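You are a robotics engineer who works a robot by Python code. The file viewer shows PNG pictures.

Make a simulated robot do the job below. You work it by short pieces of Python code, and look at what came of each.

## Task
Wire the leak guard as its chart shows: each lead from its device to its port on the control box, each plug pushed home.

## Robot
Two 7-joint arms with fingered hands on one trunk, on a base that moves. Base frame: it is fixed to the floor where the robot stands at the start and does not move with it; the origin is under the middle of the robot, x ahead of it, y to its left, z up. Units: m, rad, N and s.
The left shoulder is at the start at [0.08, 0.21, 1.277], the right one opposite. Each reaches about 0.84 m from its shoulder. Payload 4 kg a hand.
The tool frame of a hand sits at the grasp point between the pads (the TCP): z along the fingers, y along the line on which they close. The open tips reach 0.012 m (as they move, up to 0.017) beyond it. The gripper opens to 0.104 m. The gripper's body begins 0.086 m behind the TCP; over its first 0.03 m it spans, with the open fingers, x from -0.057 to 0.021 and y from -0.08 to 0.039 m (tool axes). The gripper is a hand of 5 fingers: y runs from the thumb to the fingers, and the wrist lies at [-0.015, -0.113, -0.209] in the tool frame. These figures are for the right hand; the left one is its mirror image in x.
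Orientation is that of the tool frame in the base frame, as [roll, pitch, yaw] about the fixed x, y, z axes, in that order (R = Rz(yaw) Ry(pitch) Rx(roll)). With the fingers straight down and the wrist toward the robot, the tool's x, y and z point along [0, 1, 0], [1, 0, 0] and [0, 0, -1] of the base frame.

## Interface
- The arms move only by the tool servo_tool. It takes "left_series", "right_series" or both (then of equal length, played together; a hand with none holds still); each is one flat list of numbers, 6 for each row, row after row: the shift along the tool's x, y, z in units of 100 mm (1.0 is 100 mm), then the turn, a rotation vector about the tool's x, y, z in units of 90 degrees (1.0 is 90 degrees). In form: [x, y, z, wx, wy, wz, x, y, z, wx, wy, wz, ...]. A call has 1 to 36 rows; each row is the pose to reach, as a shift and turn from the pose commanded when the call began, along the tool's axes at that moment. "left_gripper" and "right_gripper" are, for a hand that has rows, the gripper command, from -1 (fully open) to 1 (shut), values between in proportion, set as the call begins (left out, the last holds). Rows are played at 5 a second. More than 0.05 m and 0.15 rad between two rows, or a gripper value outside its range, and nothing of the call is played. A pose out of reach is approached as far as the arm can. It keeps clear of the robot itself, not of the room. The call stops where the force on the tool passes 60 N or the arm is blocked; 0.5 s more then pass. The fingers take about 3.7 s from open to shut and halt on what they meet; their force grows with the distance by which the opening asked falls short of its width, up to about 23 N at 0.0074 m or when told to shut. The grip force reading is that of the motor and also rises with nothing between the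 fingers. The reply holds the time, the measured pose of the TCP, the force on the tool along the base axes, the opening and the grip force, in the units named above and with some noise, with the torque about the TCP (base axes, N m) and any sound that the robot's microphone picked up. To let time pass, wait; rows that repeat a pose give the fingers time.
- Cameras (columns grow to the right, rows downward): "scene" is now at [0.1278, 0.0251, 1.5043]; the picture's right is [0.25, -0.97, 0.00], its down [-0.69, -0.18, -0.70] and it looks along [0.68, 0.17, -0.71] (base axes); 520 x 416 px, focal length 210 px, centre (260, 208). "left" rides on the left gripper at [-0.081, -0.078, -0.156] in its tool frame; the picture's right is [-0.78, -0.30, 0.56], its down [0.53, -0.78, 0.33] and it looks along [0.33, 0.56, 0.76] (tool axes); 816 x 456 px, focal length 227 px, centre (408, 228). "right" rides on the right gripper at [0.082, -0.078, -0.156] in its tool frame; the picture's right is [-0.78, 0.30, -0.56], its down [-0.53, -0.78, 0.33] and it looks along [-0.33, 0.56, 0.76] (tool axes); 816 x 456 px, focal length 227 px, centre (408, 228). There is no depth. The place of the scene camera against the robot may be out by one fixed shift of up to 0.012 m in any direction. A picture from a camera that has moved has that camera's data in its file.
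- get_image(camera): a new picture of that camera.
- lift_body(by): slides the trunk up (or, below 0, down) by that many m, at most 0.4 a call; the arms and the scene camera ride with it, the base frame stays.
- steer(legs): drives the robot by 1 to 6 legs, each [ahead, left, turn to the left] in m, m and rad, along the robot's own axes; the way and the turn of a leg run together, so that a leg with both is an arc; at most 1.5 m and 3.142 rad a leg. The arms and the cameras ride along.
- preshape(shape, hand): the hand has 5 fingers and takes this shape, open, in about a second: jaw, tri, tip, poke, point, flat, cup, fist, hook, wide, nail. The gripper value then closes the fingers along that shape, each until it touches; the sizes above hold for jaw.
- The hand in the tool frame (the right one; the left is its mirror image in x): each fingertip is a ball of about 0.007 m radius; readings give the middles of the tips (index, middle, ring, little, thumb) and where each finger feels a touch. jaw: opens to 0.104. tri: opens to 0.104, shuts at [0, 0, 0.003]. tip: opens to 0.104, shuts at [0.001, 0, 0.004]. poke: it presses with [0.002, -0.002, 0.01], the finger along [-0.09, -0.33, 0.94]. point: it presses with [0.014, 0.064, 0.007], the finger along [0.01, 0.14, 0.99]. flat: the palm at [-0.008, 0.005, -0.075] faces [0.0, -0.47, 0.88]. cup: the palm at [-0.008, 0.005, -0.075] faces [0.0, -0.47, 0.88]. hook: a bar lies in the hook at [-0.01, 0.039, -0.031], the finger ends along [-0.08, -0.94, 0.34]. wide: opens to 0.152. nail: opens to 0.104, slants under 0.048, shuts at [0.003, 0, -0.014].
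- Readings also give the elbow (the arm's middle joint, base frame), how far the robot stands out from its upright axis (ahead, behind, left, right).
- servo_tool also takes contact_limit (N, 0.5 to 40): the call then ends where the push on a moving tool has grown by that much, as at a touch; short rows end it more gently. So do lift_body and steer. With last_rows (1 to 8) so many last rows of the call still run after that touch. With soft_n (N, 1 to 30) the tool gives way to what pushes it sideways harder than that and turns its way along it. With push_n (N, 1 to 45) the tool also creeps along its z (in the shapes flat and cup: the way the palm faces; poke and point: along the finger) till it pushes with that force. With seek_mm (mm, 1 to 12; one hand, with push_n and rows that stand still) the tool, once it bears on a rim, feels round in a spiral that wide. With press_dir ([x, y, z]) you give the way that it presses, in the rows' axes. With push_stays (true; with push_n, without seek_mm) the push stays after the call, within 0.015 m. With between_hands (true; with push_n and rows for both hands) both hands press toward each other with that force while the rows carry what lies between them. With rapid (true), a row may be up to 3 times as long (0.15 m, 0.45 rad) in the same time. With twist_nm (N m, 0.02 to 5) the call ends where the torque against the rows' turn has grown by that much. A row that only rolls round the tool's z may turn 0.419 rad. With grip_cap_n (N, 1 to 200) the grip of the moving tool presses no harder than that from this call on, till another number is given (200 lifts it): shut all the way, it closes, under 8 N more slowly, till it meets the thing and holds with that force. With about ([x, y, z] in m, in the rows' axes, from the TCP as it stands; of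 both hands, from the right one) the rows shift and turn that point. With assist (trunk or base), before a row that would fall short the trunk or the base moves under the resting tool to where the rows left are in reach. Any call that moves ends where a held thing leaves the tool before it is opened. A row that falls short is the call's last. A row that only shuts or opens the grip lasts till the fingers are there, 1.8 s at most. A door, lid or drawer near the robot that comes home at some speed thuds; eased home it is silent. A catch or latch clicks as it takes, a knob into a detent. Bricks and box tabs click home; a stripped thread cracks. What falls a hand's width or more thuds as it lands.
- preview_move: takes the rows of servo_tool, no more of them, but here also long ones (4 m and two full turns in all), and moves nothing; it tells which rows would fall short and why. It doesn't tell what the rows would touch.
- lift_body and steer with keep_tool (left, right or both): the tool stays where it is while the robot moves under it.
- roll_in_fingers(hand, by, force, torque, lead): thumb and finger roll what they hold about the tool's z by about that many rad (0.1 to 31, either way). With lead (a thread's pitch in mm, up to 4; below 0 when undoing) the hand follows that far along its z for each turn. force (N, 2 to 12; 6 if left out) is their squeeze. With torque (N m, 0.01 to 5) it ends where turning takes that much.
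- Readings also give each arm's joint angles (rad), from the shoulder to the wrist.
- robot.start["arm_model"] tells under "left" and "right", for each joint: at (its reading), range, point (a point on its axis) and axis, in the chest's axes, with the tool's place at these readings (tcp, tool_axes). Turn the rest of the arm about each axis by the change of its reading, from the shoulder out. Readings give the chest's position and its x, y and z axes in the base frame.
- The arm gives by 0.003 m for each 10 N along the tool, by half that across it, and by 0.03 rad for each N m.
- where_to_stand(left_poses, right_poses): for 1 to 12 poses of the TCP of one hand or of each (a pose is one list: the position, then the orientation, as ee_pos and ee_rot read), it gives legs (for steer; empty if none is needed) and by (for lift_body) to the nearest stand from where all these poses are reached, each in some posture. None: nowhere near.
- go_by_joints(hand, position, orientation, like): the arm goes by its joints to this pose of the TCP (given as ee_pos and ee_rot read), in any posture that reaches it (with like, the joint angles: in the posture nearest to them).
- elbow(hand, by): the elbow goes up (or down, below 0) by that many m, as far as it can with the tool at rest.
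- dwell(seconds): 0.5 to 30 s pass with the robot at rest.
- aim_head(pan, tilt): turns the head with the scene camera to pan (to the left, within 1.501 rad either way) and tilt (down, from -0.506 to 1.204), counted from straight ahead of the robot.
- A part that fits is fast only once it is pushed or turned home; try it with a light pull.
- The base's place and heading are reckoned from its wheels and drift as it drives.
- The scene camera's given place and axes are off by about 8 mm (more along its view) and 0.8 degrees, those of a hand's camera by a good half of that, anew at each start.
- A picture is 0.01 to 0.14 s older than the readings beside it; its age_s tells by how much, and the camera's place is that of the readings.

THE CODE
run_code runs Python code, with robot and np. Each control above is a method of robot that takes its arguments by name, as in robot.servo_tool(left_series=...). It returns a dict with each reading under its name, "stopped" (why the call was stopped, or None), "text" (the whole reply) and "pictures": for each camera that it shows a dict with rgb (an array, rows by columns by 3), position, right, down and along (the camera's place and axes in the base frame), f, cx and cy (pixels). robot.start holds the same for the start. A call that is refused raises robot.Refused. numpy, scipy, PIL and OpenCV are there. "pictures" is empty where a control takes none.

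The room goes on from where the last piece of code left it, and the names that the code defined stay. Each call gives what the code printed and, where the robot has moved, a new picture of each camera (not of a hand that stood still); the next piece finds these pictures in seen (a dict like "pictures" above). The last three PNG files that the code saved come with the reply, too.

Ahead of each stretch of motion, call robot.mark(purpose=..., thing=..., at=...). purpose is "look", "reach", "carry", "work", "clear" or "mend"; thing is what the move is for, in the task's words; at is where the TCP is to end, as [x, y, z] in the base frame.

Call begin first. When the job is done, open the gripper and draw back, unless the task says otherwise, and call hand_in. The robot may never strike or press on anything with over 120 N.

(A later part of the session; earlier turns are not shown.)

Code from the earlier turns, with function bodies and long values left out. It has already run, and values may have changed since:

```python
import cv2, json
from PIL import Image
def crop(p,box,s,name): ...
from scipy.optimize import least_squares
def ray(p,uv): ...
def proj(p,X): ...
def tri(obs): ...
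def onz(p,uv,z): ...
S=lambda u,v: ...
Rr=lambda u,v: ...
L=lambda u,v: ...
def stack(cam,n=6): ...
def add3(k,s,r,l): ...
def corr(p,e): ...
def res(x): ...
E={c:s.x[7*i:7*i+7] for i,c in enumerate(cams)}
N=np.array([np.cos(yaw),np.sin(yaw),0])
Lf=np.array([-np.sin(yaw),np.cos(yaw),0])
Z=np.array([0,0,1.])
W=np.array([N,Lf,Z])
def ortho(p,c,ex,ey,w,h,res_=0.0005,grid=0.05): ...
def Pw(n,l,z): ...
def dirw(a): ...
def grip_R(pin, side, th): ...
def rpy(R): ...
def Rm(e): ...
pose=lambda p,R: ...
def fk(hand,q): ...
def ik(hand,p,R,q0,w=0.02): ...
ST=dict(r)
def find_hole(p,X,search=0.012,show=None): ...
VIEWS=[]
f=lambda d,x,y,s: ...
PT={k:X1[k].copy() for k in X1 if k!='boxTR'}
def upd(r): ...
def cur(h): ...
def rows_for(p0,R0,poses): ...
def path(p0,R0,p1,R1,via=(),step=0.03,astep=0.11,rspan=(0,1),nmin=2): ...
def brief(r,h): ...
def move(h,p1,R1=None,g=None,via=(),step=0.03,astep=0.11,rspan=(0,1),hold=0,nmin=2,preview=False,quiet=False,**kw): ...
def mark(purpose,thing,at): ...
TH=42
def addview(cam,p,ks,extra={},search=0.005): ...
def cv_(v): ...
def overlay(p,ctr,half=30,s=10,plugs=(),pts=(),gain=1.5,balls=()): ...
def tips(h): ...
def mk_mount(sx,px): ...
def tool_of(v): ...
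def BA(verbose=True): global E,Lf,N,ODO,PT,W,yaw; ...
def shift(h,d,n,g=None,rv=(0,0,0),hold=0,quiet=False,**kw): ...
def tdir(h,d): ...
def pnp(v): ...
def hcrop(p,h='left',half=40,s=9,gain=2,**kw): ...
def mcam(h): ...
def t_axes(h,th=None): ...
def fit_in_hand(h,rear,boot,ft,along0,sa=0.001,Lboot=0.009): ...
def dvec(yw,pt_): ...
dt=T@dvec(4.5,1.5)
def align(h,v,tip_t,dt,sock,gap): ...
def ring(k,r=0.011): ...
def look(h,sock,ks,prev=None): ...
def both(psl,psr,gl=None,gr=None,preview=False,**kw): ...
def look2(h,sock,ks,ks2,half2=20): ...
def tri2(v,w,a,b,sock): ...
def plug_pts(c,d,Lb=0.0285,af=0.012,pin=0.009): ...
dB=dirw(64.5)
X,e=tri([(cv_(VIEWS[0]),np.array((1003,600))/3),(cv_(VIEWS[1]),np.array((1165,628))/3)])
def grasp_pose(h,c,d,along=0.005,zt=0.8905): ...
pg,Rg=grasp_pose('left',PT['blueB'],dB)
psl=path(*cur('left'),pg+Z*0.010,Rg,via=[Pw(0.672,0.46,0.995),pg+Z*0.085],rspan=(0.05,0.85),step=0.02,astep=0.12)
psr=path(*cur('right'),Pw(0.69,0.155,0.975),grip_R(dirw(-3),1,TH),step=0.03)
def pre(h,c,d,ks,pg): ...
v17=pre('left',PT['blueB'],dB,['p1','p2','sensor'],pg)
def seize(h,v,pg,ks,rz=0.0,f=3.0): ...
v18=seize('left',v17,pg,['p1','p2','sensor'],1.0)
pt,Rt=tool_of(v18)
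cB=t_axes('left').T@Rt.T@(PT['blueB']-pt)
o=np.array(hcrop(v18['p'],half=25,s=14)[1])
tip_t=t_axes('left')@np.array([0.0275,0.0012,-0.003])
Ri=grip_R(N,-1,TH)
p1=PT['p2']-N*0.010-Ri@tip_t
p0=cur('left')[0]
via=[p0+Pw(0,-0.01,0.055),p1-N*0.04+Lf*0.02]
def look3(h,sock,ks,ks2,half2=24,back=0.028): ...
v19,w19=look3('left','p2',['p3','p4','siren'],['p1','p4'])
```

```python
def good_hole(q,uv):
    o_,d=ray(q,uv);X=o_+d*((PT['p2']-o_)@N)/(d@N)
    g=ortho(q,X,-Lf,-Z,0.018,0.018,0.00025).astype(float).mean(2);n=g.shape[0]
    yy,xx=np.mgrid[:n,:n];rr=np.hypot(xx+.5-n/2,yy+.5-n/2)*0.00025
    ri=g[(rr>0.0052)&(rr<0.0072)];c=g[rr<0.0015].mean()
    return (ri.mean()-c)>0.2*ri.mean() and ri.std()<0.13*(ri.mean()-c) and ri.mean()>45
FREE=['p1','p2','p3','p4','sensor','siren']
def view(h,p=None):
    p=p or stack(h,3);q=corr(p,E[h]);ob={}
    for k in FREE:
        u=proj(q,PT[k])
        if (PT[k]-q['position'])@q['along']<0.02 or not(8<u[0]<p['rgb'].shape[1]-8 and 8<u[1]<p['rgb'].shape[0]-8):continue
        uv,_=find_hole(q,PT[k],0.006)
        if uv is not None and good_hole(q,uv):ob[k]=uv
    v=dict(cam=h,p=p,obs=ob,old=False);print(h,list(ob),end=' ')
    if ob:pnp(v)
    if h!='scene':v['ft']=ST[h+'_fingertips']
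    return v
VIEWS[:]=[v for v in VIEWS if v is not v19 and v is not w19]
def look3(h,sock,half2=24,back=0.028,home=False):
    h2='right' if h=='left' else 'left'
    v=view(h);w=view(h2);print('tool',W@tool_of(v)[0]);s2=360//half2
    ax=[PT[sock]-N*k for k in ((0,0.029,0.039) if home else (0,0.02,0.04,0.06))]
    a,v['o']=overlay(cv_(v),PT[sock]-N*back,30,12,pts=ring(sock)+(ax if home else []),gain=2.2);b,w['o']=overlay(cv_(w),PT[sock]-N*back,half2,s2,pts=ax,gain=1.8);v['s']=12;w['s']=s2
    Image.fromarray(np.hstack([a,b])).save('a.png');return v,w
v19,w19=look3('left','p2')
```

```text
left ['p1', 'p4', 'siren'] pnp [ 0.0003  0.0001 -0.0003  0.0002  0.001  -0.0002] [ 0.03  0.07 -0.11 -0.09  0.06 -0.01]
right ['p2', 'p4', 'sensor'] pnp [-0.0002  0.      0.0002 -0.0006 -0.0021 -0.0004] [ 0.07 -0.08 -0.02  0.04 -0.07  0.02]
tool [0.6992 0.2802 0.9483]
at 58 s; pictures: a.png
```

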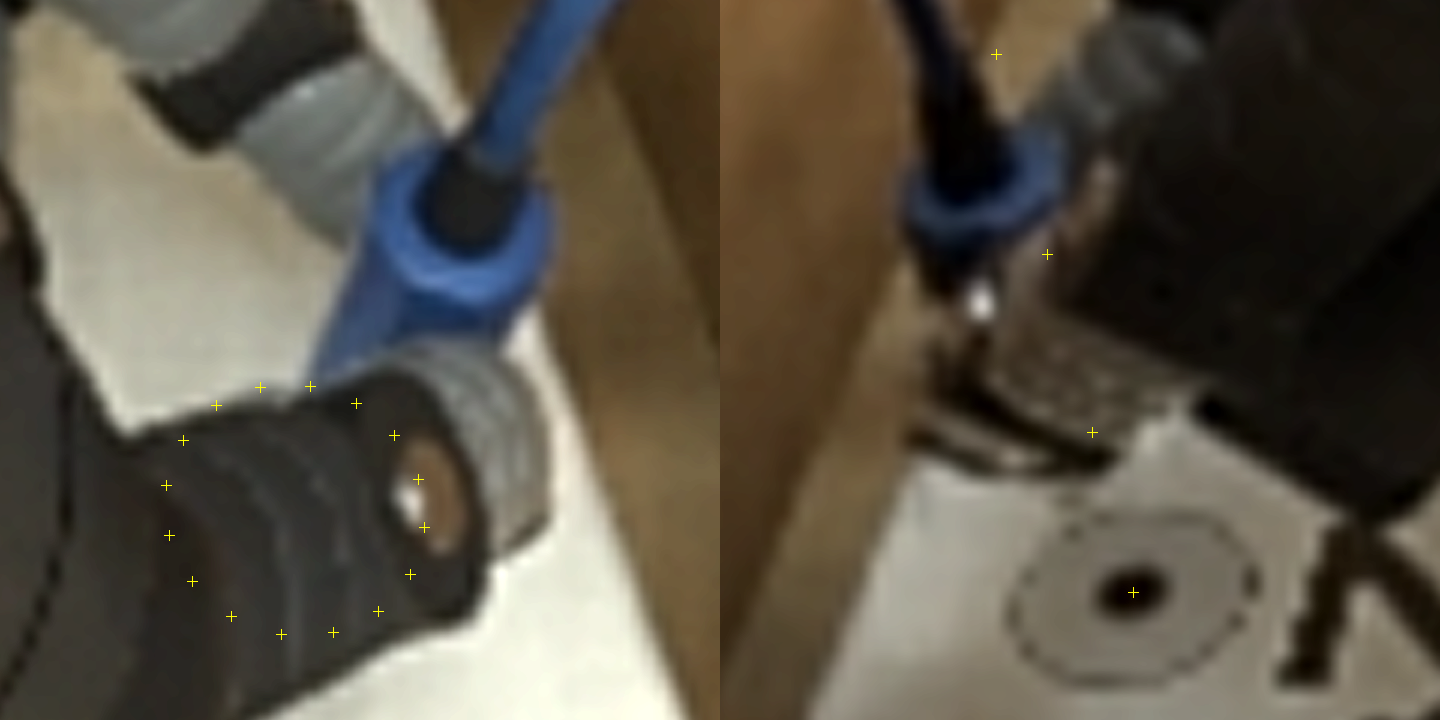

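```python
SS=dict(rear=-0.01425,boot=-0.0245,tip=0.0225,front=0.01425)
def fitplug(v,clicks,sock,along0=None,up0=-0.0038):
    # clicks: list of (view, kind, (u,v) in the shown picture, x offset)
    global tip_t,dt
    h=v['cam'];pt,Rt=tool_of(v);T=t_axes(h);ft=np.array(v['ft']);mid=T.T@((ft[0]+ft[4])/2+[0,0.0004,0])
    def get(x):return x[:3],dvec(*np.degrees(x[3:]))
    def f(x):
        c,d=get(x);C=pt+Rt@T@c;D=Rt@T@d;k=c+d*(mid[0]-c[0])/d[0];r=[]
        for w,kind,uv,xo in clicks:
            uv=np.array(w['o'])+(np.array(uv)-[xo,0])/w['s'];q=cv_(w)
            if kind=='edge':
                o_,dr=ray(q,uv);n=np.cross(dr,D);n/=np.linalg.norm(n);r.append((abs((C-o_)@n)-0.0064)/0.00035)
            else:r+=list((proj(q,C+D*SS[kind])-uv)/0.35)
        r+=[(k[1]-mid[1])/0.0006,(k[2]-up0)/0.0008,x[3]/0.2,x[4]/0.2]
        if along0 is not None:r.append((c[0]-along0)/0.001)
        return np.array(r)
    s=least_squares(f,[along0 or 0.004,mid[1],up0,0,0],x_scale=[.001]*3+[.05]*2);c,d=get(s.x)
    sd=np.sqrt(np.diag(np.linalg.inv(s.jac.T@s.jac)))
    tip_t=T@(c+d*0.0233);dt=T@d
    print('centre',c,'yaw,pitch',np.degrees(s.x[3:]),'+-',np.degrees(sd[3:]),'tip',c+d*0.0233,'res',np.round(s.fun,1))
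    print('tip-sock',W@(pt+Rt@tip_t-PT[sock]),'dir',W@Rt@dt)
    ws=[];[ws.append(w) for w,*_ in clicks if not any(w is u for u in ws)]
    Image.fromarray(np.hstack([overlay(cv_(w),pt+Rt@T@c,24,15,[(pt+Rt@T@c,Rt@dt)],gain=1.8)[0] for w in ws])).save('b.png')
fitplug(v19,[(v19,'rear',(464,222),0),(v19,'boot',(503,150),0),(v19,'edge',(308,372),0),(v19,'edge',(505,345),0),(w19,'rear',(982,180),720),(w19,'boot',(948,88),720)],'p2',cB[0])
```

```text
centre [ 0.0063  0.0017 -0.0048] yaw,pitch [1.1154 1.5922] +- [1.3329 1.1082] tip [ 0.0296  0.0021 -0.0042] res [ 0.1  0.3 -0.8 -0.6 -0.5  0.3 -0.7  0.5 -0.3 -1.4  1.3 -1.4  0.1  0.1  2.2]
tip-sock [-0.0098  0.0007 -0.0032] dir [0.9994 0.0179 0.0283]
at 58 s; pictures: b.png
```

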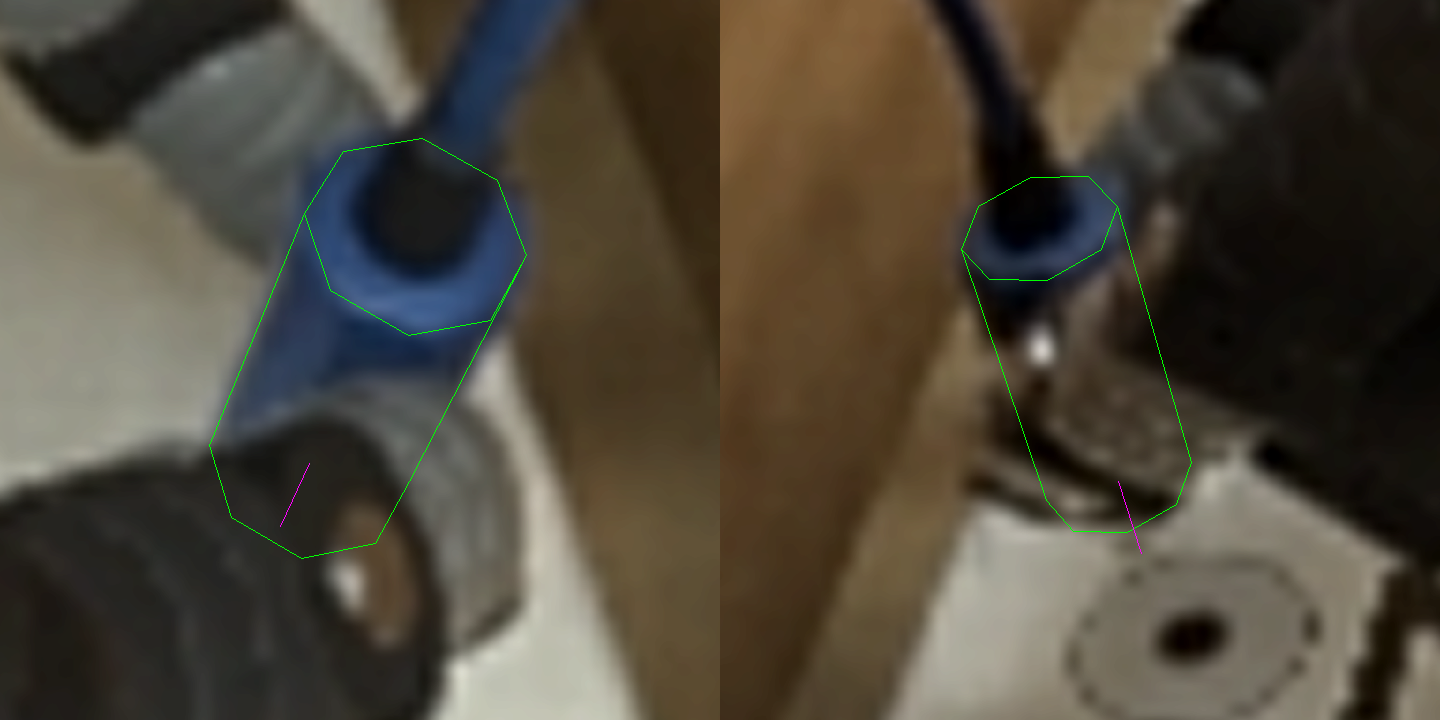

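```python
d,rv=align('left',v19,tip_t,dt,'p2',0.003);print(W@d,np.degrees(W@rv))
r=shift('left',d,3,rv=rv,hold=1,quiet=True)
v20,w20=look3('left','p2');pt,Rt=tool_of(v20);print('tip-sock',W@(pt+Rt@tip_t-PT['p2']),W@cur('left')[0],r['left_force'],r['left_grip_force'])
```

```text
[ 0.0069 -0.0002  0.0041] [-0.      1.6238 -1.0242]
left ['p1', 'p4', 'siren'] pnp [-0.0002 -0.0001 -0.0001  0.0006  0.0004  0.0008] [-0.    0.07 -0.12 -0.09  0.08 -0.02]
right ['p4', 'sensor'] pnp [-0.0002  0.0001  0.0003 -0.0007 -0.002  -0.0007] [ 0.02  0.   -0.04  0.01]
tool [0.707  0.2801 0.9521]
tip-sock [-0.0021  0.0002 -0.0002] [0.708  0.28   0.9535] [-0.5, 0.2, -0.4] 10.2
at 59 s; pictures: scene, left, a.png
```

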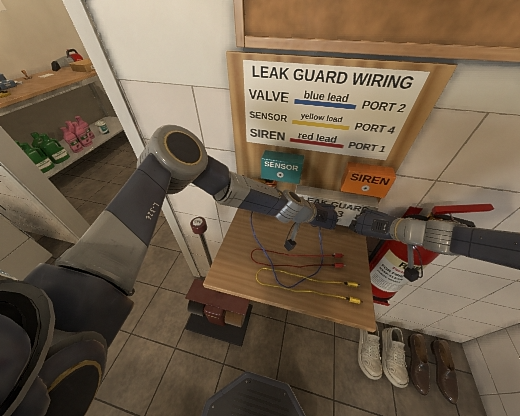

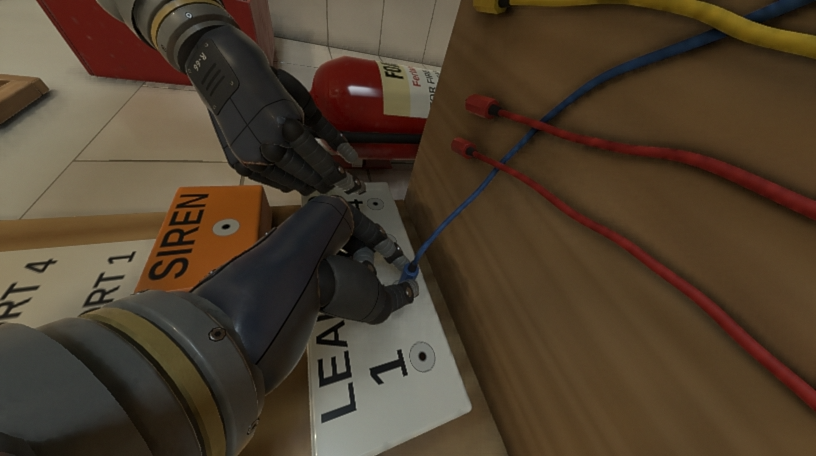

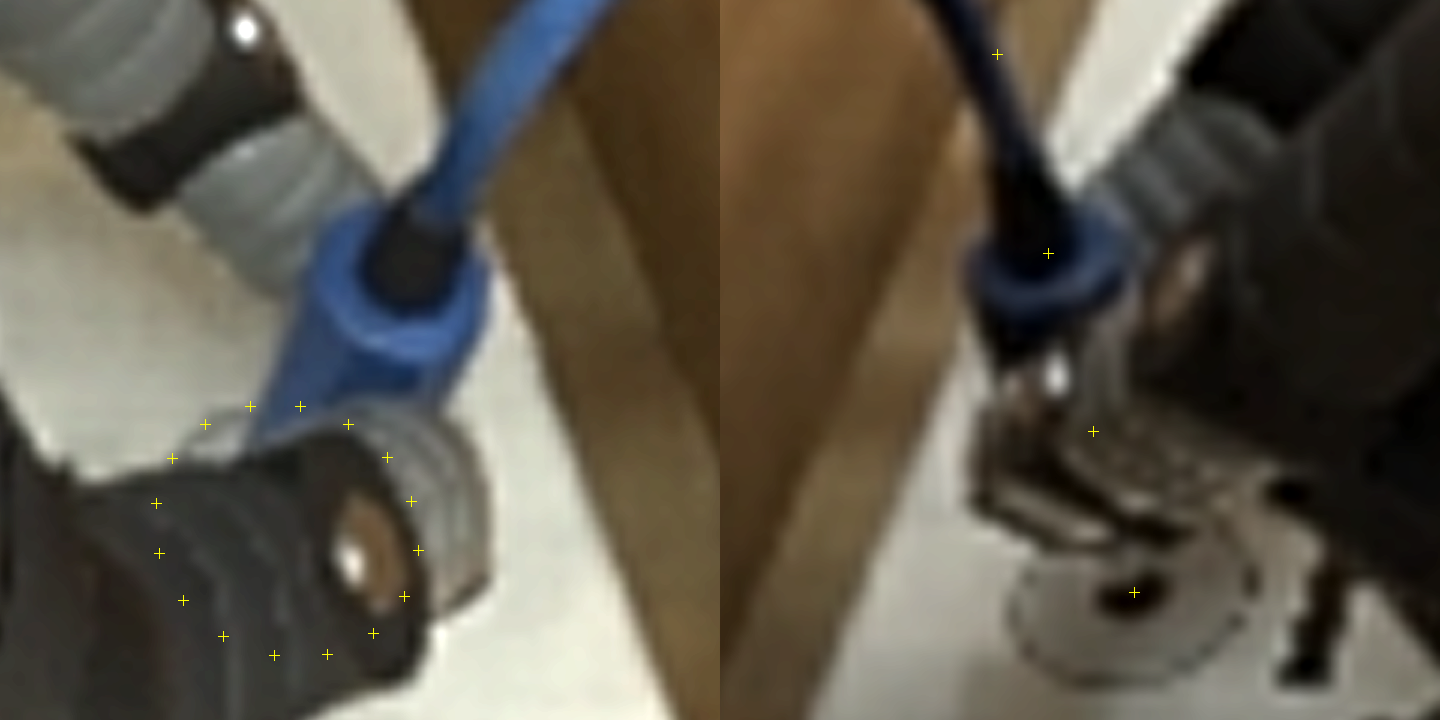

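```python
mark('work','blue lead, push the plug home in port 2',cur('left')[0]+N*0.012)
r=shift('left',Pw(0.0085,-0.0002,0.0003),5,contact_limit=3.0)
v21,w21=look3('left','p2',home=True);pt,Rt=tool_of(v21);print('tip-sock',W@(pt+Rt@tip_t-PT['p2']))
```

```text
clock: 61.1
left_ee_pos: [0.761, 0.0923, 0.9532]
left_ee_rot: [3.137, -0.705, -0.268]
left_force: [-0.2, 0.4, -0.8]
left_moment: [0.04, -0.02, 0.01]
left_width: 0.0077
left_grip_force: 19.3
left_shape: tip
left_fingertips: [[-0.0007, 0.0102, 0.004], [0.0075, -0.0023, -0.0598], [0.0247, -0.005, -0.0665], [0.0375, -0.0048, -0.071], [-0.0008, -0.0119, 0.0026]]
left_touch: [[-0.0021, 0.0058, 0.0046], -, -, -, [-0.0017, -0.0069, 0.0037]]
left_joint angles: [-0.003, 1.613, -2.372, 1.051, 0.417, 0.021, 0.698]
left_elbow: [0.5775, 0.4581, 1.3137]
left joints allow a turn about the tool's z of: [1.396, -2.967]
robot x, y, heading: [0.1575, 0.334, -0.246]
chest position: [0.1616, 0.3282, 1.2857]
stopped in row 5 (left hand): the force on the tool changed by as much as was asked; the commanded pose now lies on the row's line, as far along as the tool got
panel pos [0.714  0.279  0.9532] F [-0.2933  0.3376 -0.8   ] stopped stopped in row 5 (left hand): the force on the tool changed by as much as was asked; the commanded pose now lies on the row's line, as far along as the tool got
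left ['p1', 'p4', 'siren'] pnp [ 0.0005 -0.0003  0.0004  0.0004  0.0004 -0.001 ] [ 0.06 -0.01 -0.12  0.03  0.04 -0.03]
right ['p4', 'sensor'] pnp [-0.0002  0.0001  0.0005 -0.0007 -0.0026 -0.0014] [ 0.03  0.   -0.06 -0.  ]
tool [0.7138 0.2798 0.9527]
tip-sock [ 0.0046 -0.0002  0.0003]
at 61 s; pictures: scene, left, a.png
```

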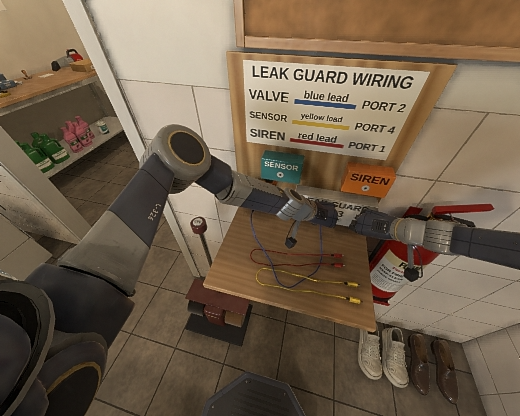

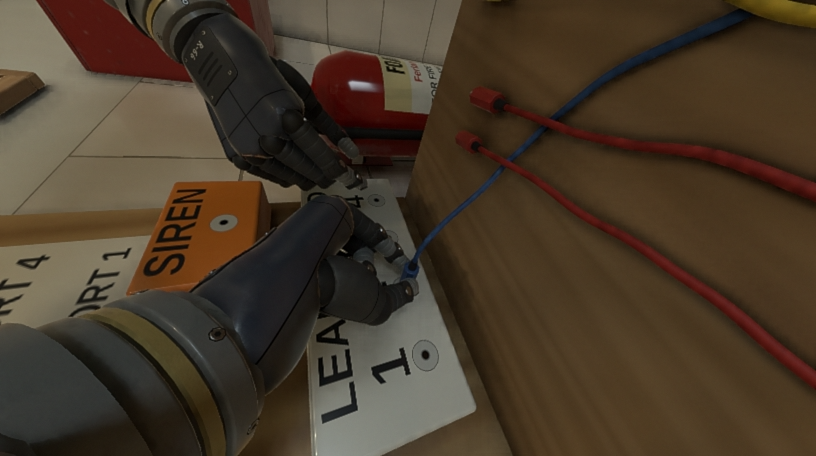

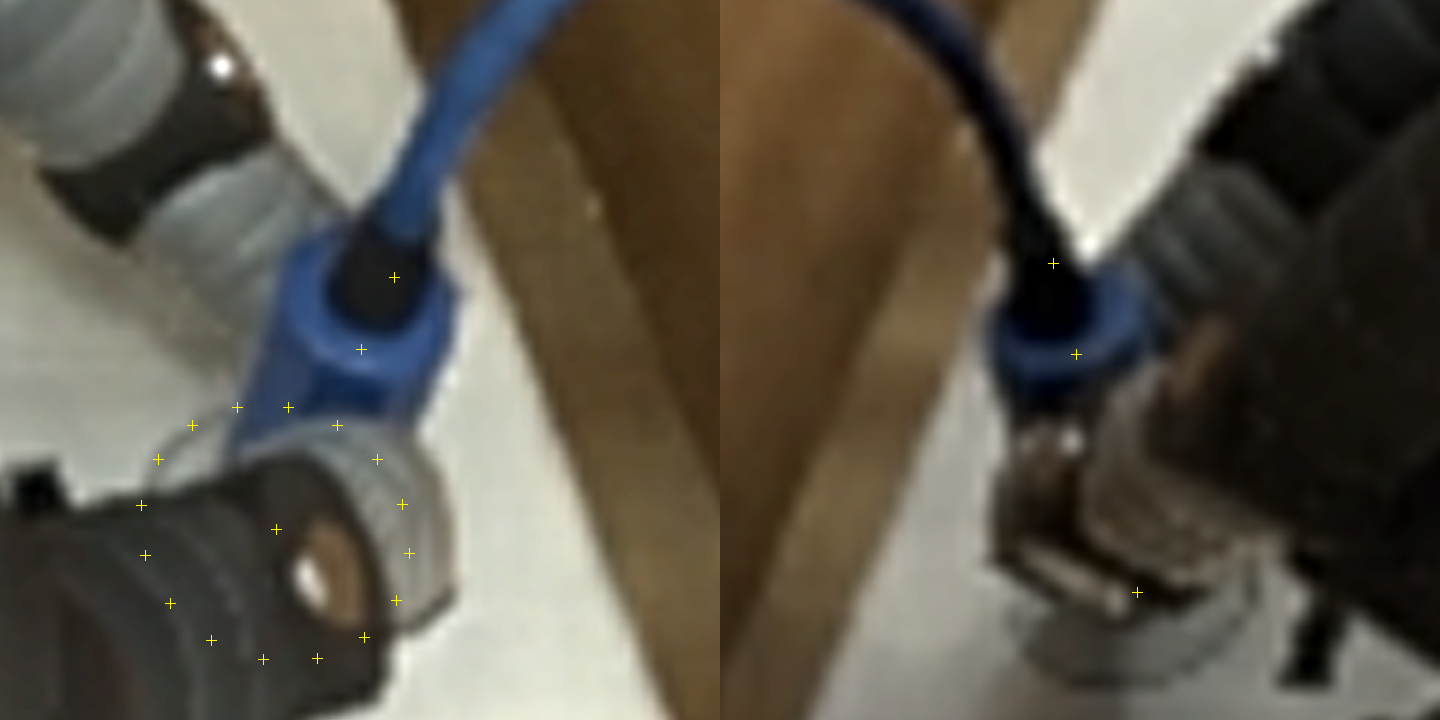

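```python
tri2(v21,w21,(370,305),(1068,318),'p2')
r=shift('left',Pw(0,0.001,-0.0007),9,push_n=14.0,press_dir=tdir('left',N))
v22,w22=look3('left','p2',home=True);pt,Rt=tool_of(v22);print('tip-sock',W@(pt+Rt@tip_t-PT['p2']))
```

```text
[-0.0339 -0.0008  0.0004] [[-0.1, 0.1], [-0.1, -0.0]]
clock: 63.3
left_ee_pos: [0.7643, 0.0909, 0.9537]
left_ee_rot: [3.134, -0.694, -0.275]
left_force: [-13.7, 6.2, 1.4]
left_moment: [0.05, 0.03, 0.02]
left_width: 0.0074
left_grip_force: 24.1
left_shape: tip
left_fingertips: [[-0.0007, 0.0102, 0.004], [0.0075, -0.0023, -0.0598], [0.0253, -0.0044, -0.0649], [0.0372, -0.0048, -0.0697], [-0.0028, -0.0115, 0.0012]]
left_touch: [[-0.002, 0.0063, 0.0035], -, -, -, [-0.0022, -0.007, 0.003]]
left_joint angles: [-0.033, 1.611, -2.412, 0.99, 0.433, 0.08, 0.723]
left_elbow: [0.5735, 0.4456, 1.3158]
left joints allow a turn about the tool's z of: [1.222, -2.793]
robot x, y, heading: [0.1575, 0.3341, -0.246]
chest position: [0.1574, 0.3296, 1.2856]
panel pos [0.7176 0.2784 0.9537] F [-14.8126   2.5917   1.4   ] stopped None
left ['p1', 'p4', 'siren'] pnp [ 0.0005  0.0003 -0.0007  0.0003  0.001  -0.0016] [ 0.04  0.07 -0.11 -0.17  0.05  0.03]
right ['p4'] pnp [-0.0003  0.0004 -0.0001 -0.001  -0.0008  0.0001] [-0.02  0.02]
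tool [0.7188 0.2781 0.9522]
tip-sock [ 0.0097 -0.0021 -0.0005]
at 63 s; pictures: scene, left, a.png
```

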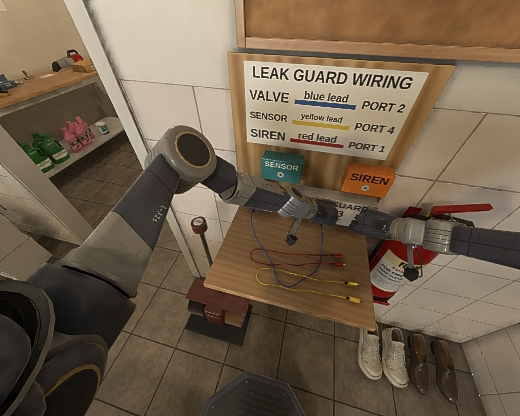

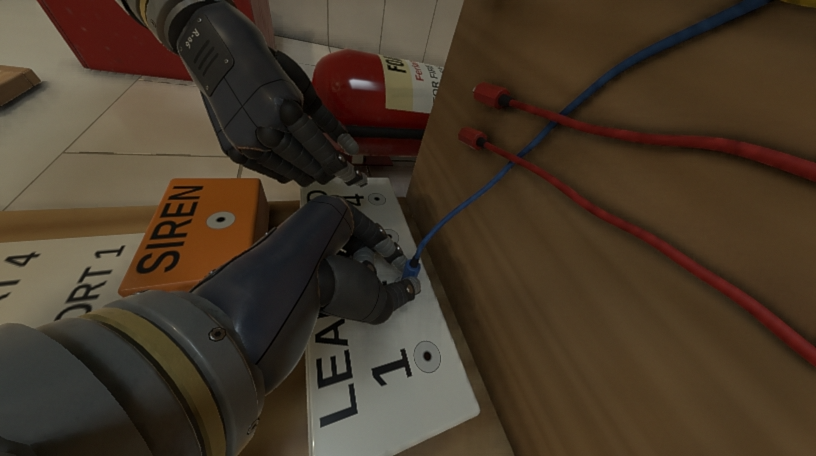

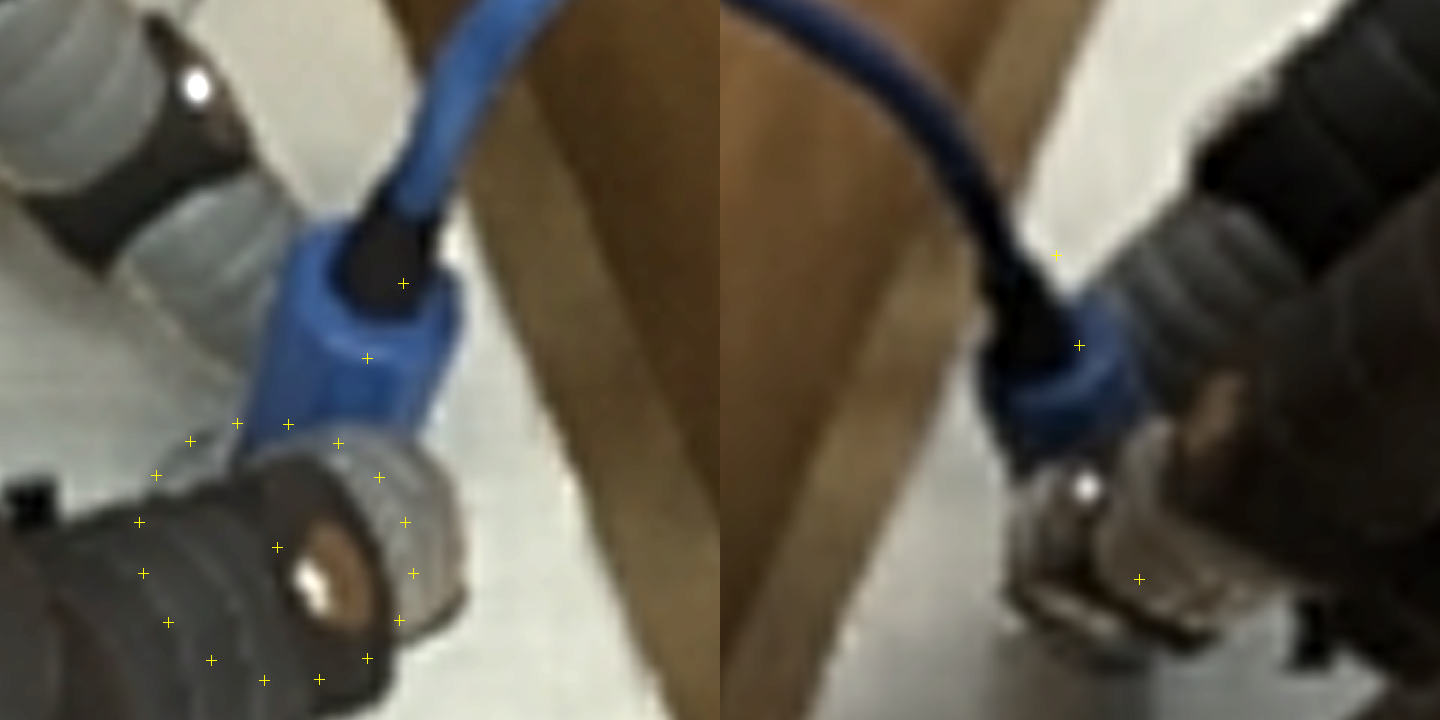

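```python
tri2(v22,w22,(375,290),(1055,358),'p2')
r=shift('left',Pw(0,0.004,0.0003),6,push_n=15.0,press_dir=tdir('left',N))
v23,w23=look3('left','p2',home=True);pt,Rt=tool_of(v23);print('tip-sock',W@(pt+Rt@tip_t-PT['p2']))
```

```text
[-0.0313 -0.0039 -0.0009] [[-0.4, 0.2], [-0.3, -0.1]]
clock: 64.9
left_ee_pos: [0.7701, 0.0914, 0.954]
left_ee_rot: [3.133, -0.698, -0.273]
left_force: [-10.0, 0.9, 0.8]
left_moment: [-0.02, 0.04, -0.01]
left_width: 0.0073
left_grip_force: 23.3
left_shape: tip
left_fingertips: [[-0.0007, 0.0102, 0.004], [0.0075, -0.0023, -0.0598], [0.0253, -0.0044, -0.0649], [0.0372, -0.0048, -0.0697], [0.0007, -0.0119, 0.0026]]
left_touch: [[-0.0025, 0.0057, 0.004], -, -, -, [-0.001, -0.0067, 0.0031]]
left_joint angles: [-0.024, 1.607, -2.409, 0.986, 0.429, 0.089, 0.717]
left_elbow: [0.5785, 0.4504, 1.3138]
left joints allow a turn about the tool's z of: [1.222, -2.793]
robot x, y, heading: [0.1575, 0.334, -0.246]
chest position: [0.1598, 0.3281, 1.286]
heard: snap
panel pos [0.7231 0.2804 0.954 ] F [-9.9089 -1.6195  0.8   ] stopped None
left ['p1', 'p4', 'siren'] pnp [-0.0003 -0.0003  0.0002  0.0016  0.0001 -0.0002] [ 0.    0.04 -0.13 -0.11  0.07  0.01]
right ['p4'] pnp [-0.0005 -0.0009  0.0001  0.0019 -0.0012  0.0003] [-0.03 -0.04]
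tool [0.7224 0.2809 0.9523]
tip-sock [ 0.0133  0.0007 -0.0003]
at 65 s; pictures: scene, left, a.png
```

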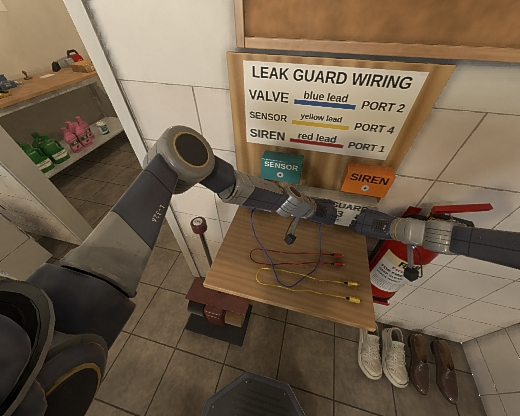

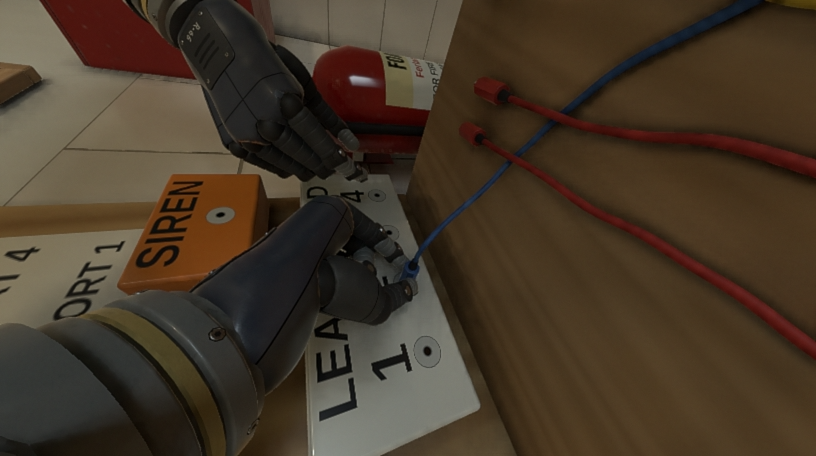

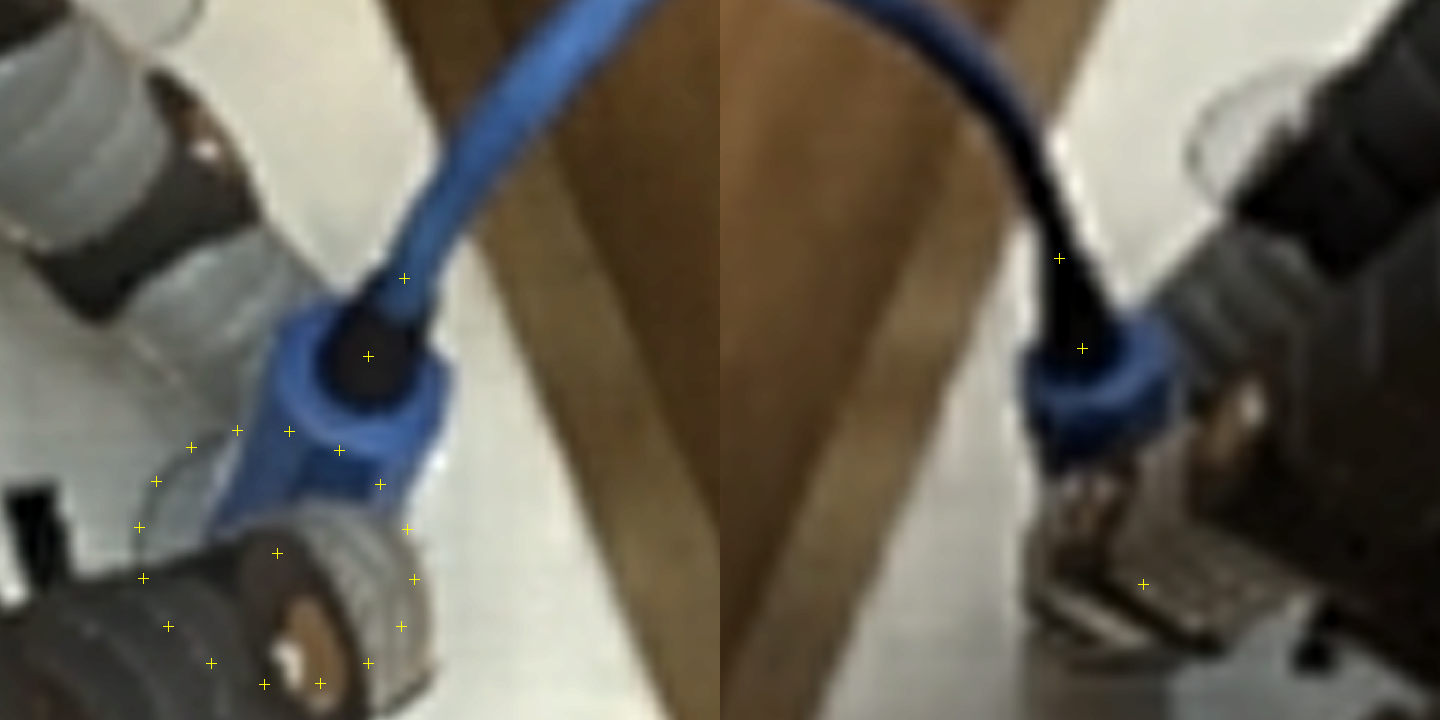

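```python
tri2(v23,w23,(360,378),(1096,365),'p2')
r=shift('left',Pw(-0.007,-0.0035,-0.0003),3,quiet=True);print(W@r['left_force'],W@cur('left')[0])
r=shift('left',[0,0,0],5,push_n=2.0,press_dir=tdir('left',-N))
v24,w24=look3('left','p2',home=True)
```

```text
[-0.0267  0.0004  0.0004] [[-0.3, 0.1], [-0.2, -0.1]]
[-2.7145 -0.2852 -0.7   ] [0.722  0.2815 0.9519]
clock: 66.9
left_ee_pos: [0.767, 0.094, 0.953]
left_ee_rot: [3.137, -0.709, -0.266]
left_force: [3.1, -0.6, -0.6]
left_mean force: [0.96, -0.58, -1.16]
left_moment: [-0.01, 0.01, 0.04]
left_width: 0.007
left_grip_force: 23.0
left_shape: tip
left_fingertips: [[-0.0007, 0.0102, 0.004], [0.0075, -0.0023, -0.0598], [0.0253, -0.0044, -0.0649], [0.0372, -0.0048, -0.0697], [0.0036, -0.0114, 0.0015]]
left_touch: [[-0.0013, 0.0063, 0.0048], -, -, -, [0.0009, -0.0069, 0.0036]]
left_joint angles: [-0.005, 1.607, -2.379, 1.03, 0.417, 0.037, 0.698]
left_elbow: [0.5793, 0.4528, 1.313]
left joints allow a turn about the tool's z of: [1.396, -2.967]
robot x, y, heading: [0.1576, 0.334, -0.246]
chest position: [0.162, 0.326, 1.2867]
panel pos [0.7194 0.2821 0.953 ] F [ 3.1517  0.1912 -0.6   ] stopped None
left ['p1', 'p4', 'siren'] pnp [ 0.0006  0.0002 -0.0004 -0.0002  0.0013 -0.0001] [ 0.04  0.07 -0.1  -0.06  0.05 -0.02]
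right ['p4', 'sensor'] pnp [-0.0002 -0.0003  0.0008 -0.0001 -0.0021  0.    ] [ 0.02 -0.04 -0.04  0.03]
tool [0.7195 0.2823 0.9518]
at 67 s; pictures: scene, a.png
```

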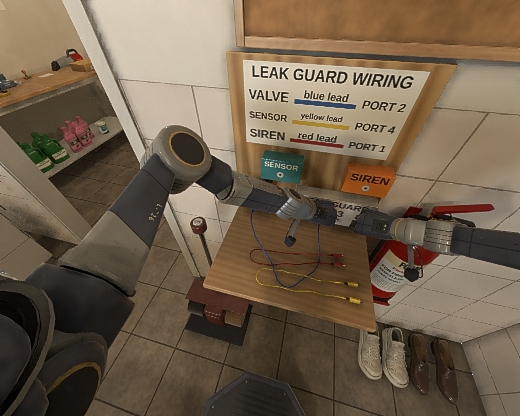

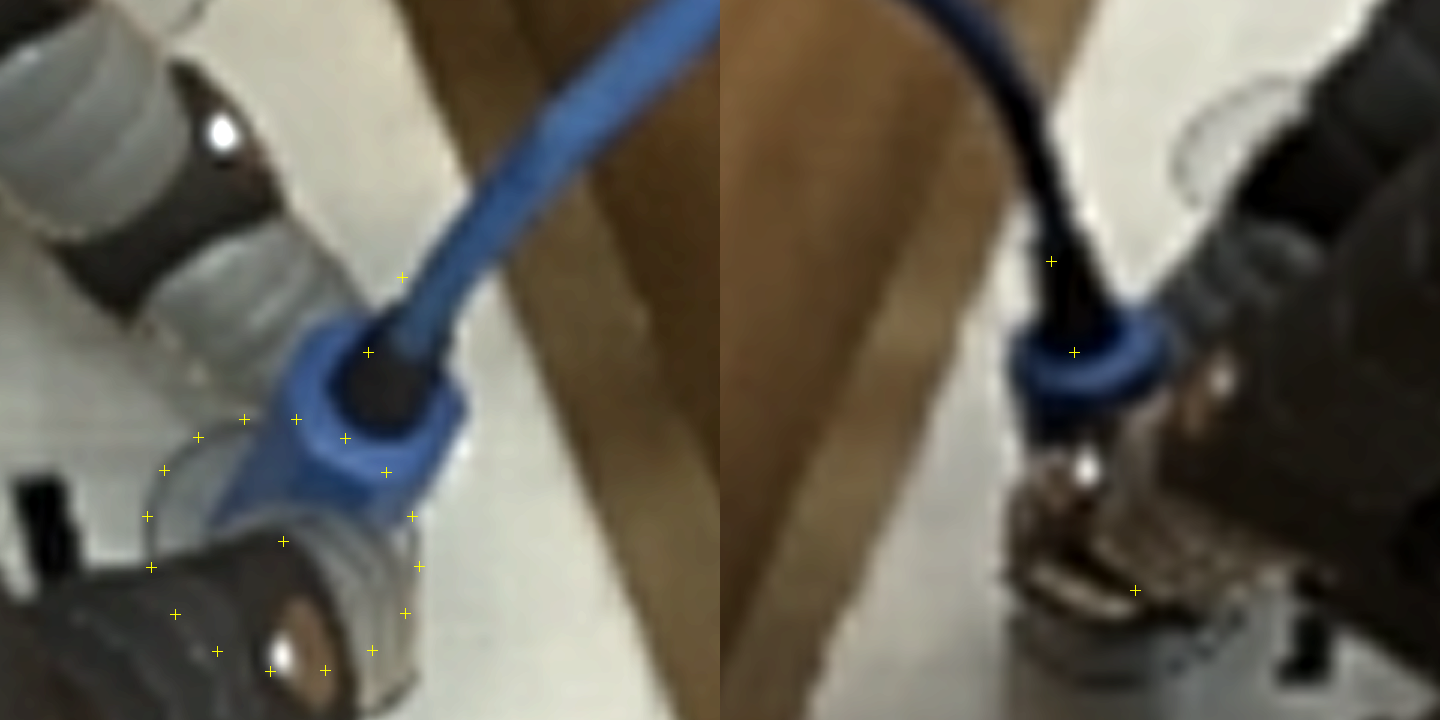

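```python
tri2(v24,w24,(372,400),(1088,350),'p2')
pw=Pw(0.68,0.47,0.99);Rw=grip_R(dirw(3),-1,TH)
mark('clear','blue lead',pw)
r=shift('left',Pw(0.002,-0.001,0.0005),1,g=0.35,hold=3,quiet=True);print(r['left_width'],r['left_force'],r.get('left_touch'),r['stopped'])
p0=cur('left')[0]
r=move('left',pw,Rw,via=[p0+Pw(-0.015,0,0.05),p0+Pw(-0.04,0.03,0.05)],step=0.025)
v25,w25=look3('left','p2',home=True)
```

```text
[-0.0268  0.0026  0.0001] [[-0.0, 0.0], [-0.0, -0.0]]
0.0315 [0.6, -0.2, -1.3] None None
clock: 71.7
left_ee_pos: [0.7743, 0.2872, 0.9898]
left_ee_rot: [3.14, -0.731, -0.198]
left_force: [0.8, 0.4, 0.1]
left_moment: [-0.03, 0.0, 0.03]
left_width: 0.0328
left_grip_force: 0.1
left_shape: tip
left_fingertips: [[0.0011, 0.0233, 0.0046], [0.0093, -0.004, -0.0474], [0.0248, -0.0065, -0.0549], [0.0357, -0.0078, -0.0618], [-0.0003, -0.0243, 0.0023]]
left_joint angles: [0.621, 1.705, -2.225, 1.503, 0.239, 0.031, 0.546]
left_elbow: [0.5564, 0.6424, 1.3375]
left joints allow a turn about the tool's z of: [4.363, -5.061]
robot x, y, heading: [0.1575, 0.334, -0.246]
chest position: [0.1616, 0.33, 1.2857]
panel pos [0.6783 0.471  0.9898] F [0.6751 0.5867 0.1   ] stopped None
left ['p1', 'p3', 'p4', 'siren'] pnp [ 0.0001  0.0002 -0.0004  0.0006 -0.0004 -0.0003] [ 0.06  0.09  0.03 -0.01 -0.06 -0.07 -0.02 -0.  ]
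right ['p1', 'p4', 'sensor'] pnp [ 0.0004  0.0001  0.0003 -0.0008 -0.0001  0.0002] [ 0.1  -0.05  0.01  0.02 -0.07  0.03]
tool [0.6776 0.4705 0.9893]
at 72 s; pictures: scene, left, a.png
```

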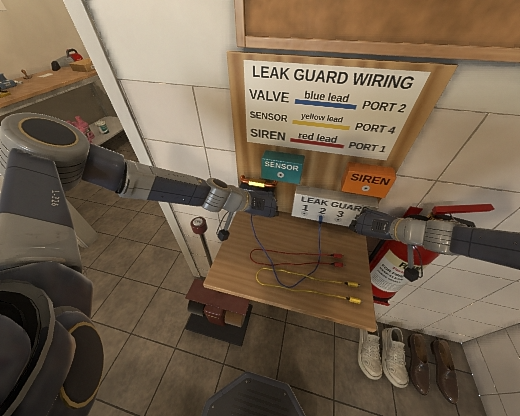

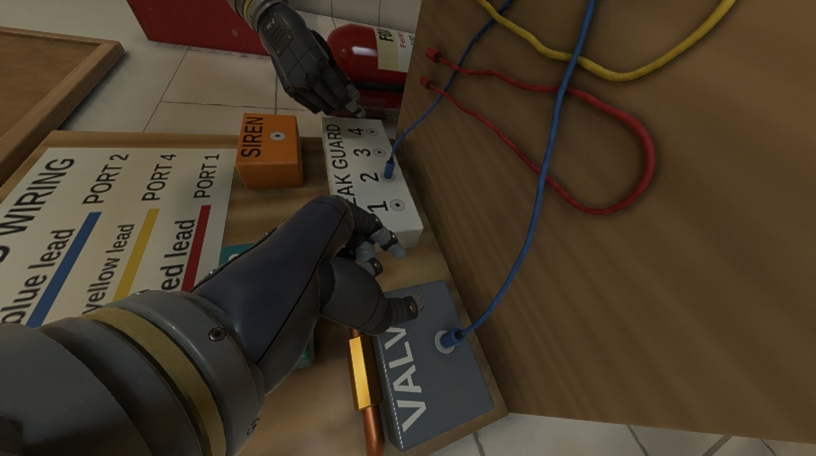

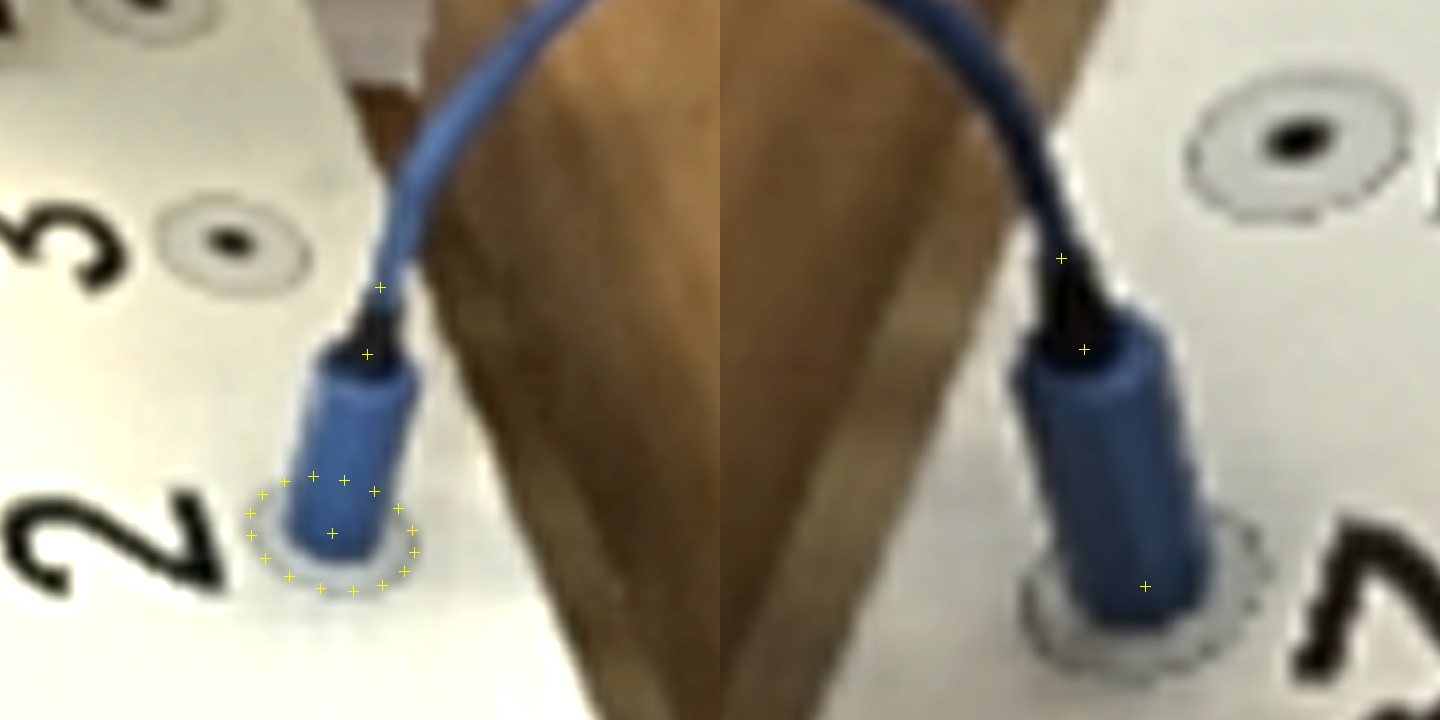

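```python
FREE.remove('p2')
tri2(v25,w25,(366,367),(1087,357),'p2');tri2(v25,w25,(379,303),(1060,255),'p2');tri2(v25,w25,(332,533),(1142,588),'p2')
v26,w26=look3('left','valve',home=True)
```

```text
[-0.0275  0.0005 -0.0001] [[0.1, -0.0], [0.1, 0.0]]
[-0.0379  0.0013 -0.0002] [[0.3, -0.1], [0.4, 0.2]]
[ 0.0002 -0.0002 -0.0001] [[0.1, -0.0], [0.1, 0.0]]
left ['p1', 'p3', 'p4', 'siren'] pnp [ 0.0001  0.0002 -0.0004  0.0006 -0.0004 -0.0003] [ 0.06  0.09  0.04 -0.01 -0.07 -0.07 -0.02 -0.01]
right ['p1', 'p4', 'sensor'] pnp [ 0.0004  0.0001  0.0003 -0.0008 -0.      0.0002] [ 0.1  -0.04  0.    0.02 -0.07  0.03]
tool [0.6776 0.4705 0.9893]
at 72 s; pictures: a.png
```

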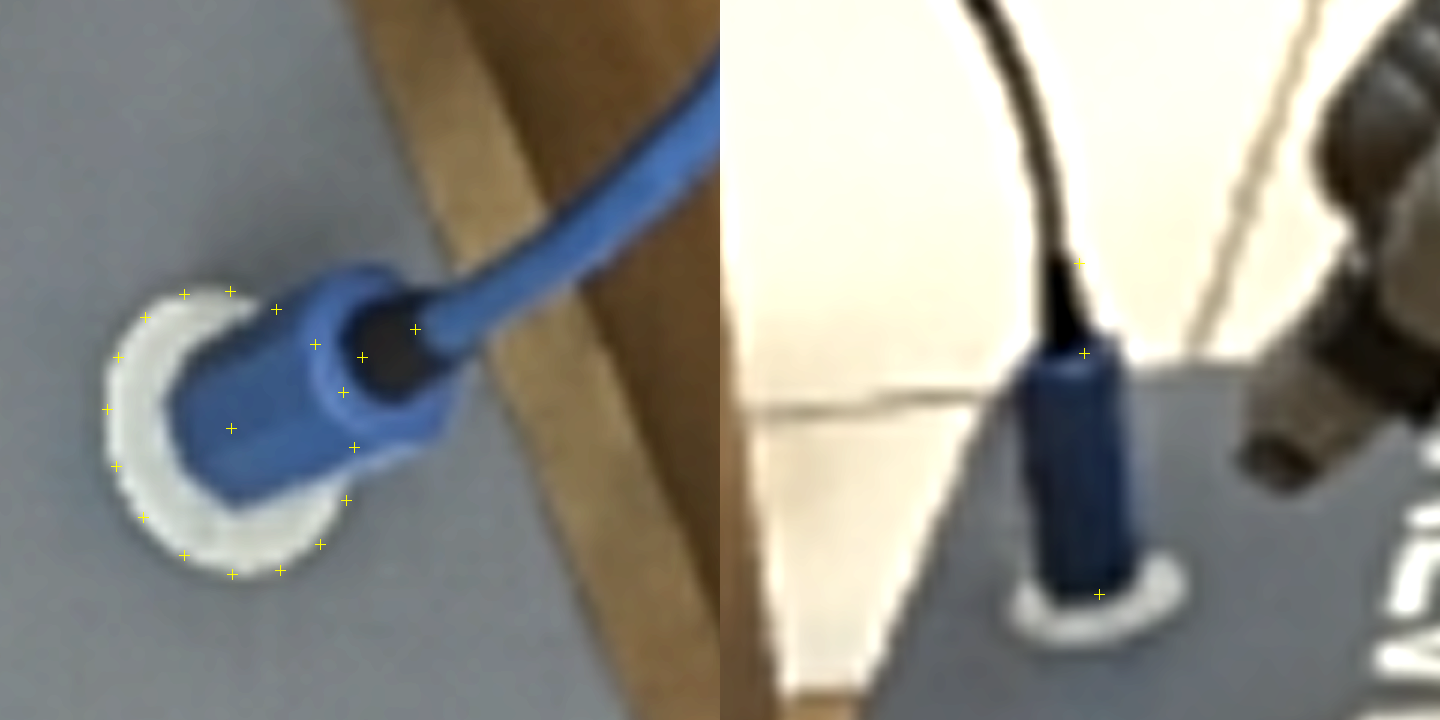

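```python
pg=PT['valve']+Pw(-0.0205,-0.0004,0.0012);Ri=grip_R(N,-1,TH)
mark('mend','blue lead, press the valve plug home again',pg)
r=move('left',pg+Pw(-0.002,0,0.003),Ri,via=[Pw(0.685,0.526,0.995),pg+Pw(-0.015,0,0.03)],step=0.018,hold=1)
v27,w27=look3('left','valve',home=True);print(W@(pg-tool_of(v27)[0]))
```

```text
clock: 73.9
left_ee_pos: [0.8245, 0.3316, 0.9512]
left_ee_rot: [-3.141, -0.734, -0.251]
left_force: [0.3, -0.4, 0.0]
left_moment: [-0.01, -0.02, -0.02]
left_width: 0.0328
left_grip_force: 0.0
left_shape: tip
left_fingertips: [[0.0011, 0.0233, 0.0046], [0.0093, -0.004, -0.0474], [0.0248, -0.0065, -0.0549], [0.0357, -0.0078, -0.0618], [-0.0003, -0.0243, 0.0023]]
left_joint angles: [0.641, 1.58, -2.26, 1.213, 0.18, 0.3, 0.475]
left_elbow: [0.5569, 0.6438, 1.3022]
left joints allow a turn about the tool's z of: [4.014, -5.585]
robot x, y, heading: [0.1575, 0.334, -0.246]
chest position: [0.1617, 0.33, 1.2857]
panel pos [0.7159 0.5265 0.9512] F [ 0.3902 -0.3127  0.    ] stopped None
left ['p1', 'p3', 'p4', 'sensor', 'siren'] pnp [-0.0004 -0.0003 -0.0002  0.0002 -0.0006  0.    ] [-0.05 -0.04  0.21  0.09 -0.12 -0.1  -0.03 -0.03  0.01  0.05]
right ['p1', 'p4', 'sensor'] pnp [ 0.0003  0.0001  0.0003 -0.0006  0.0001  0.0003] [ 0.1  -0.04 -0.    0.01 -0.06  0.02]
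tool [0.7157 0.5259 0.9508]
[ 0.0024  0.0004 -0.0021]
at 74 s; pictures: scene, left, a.png
```

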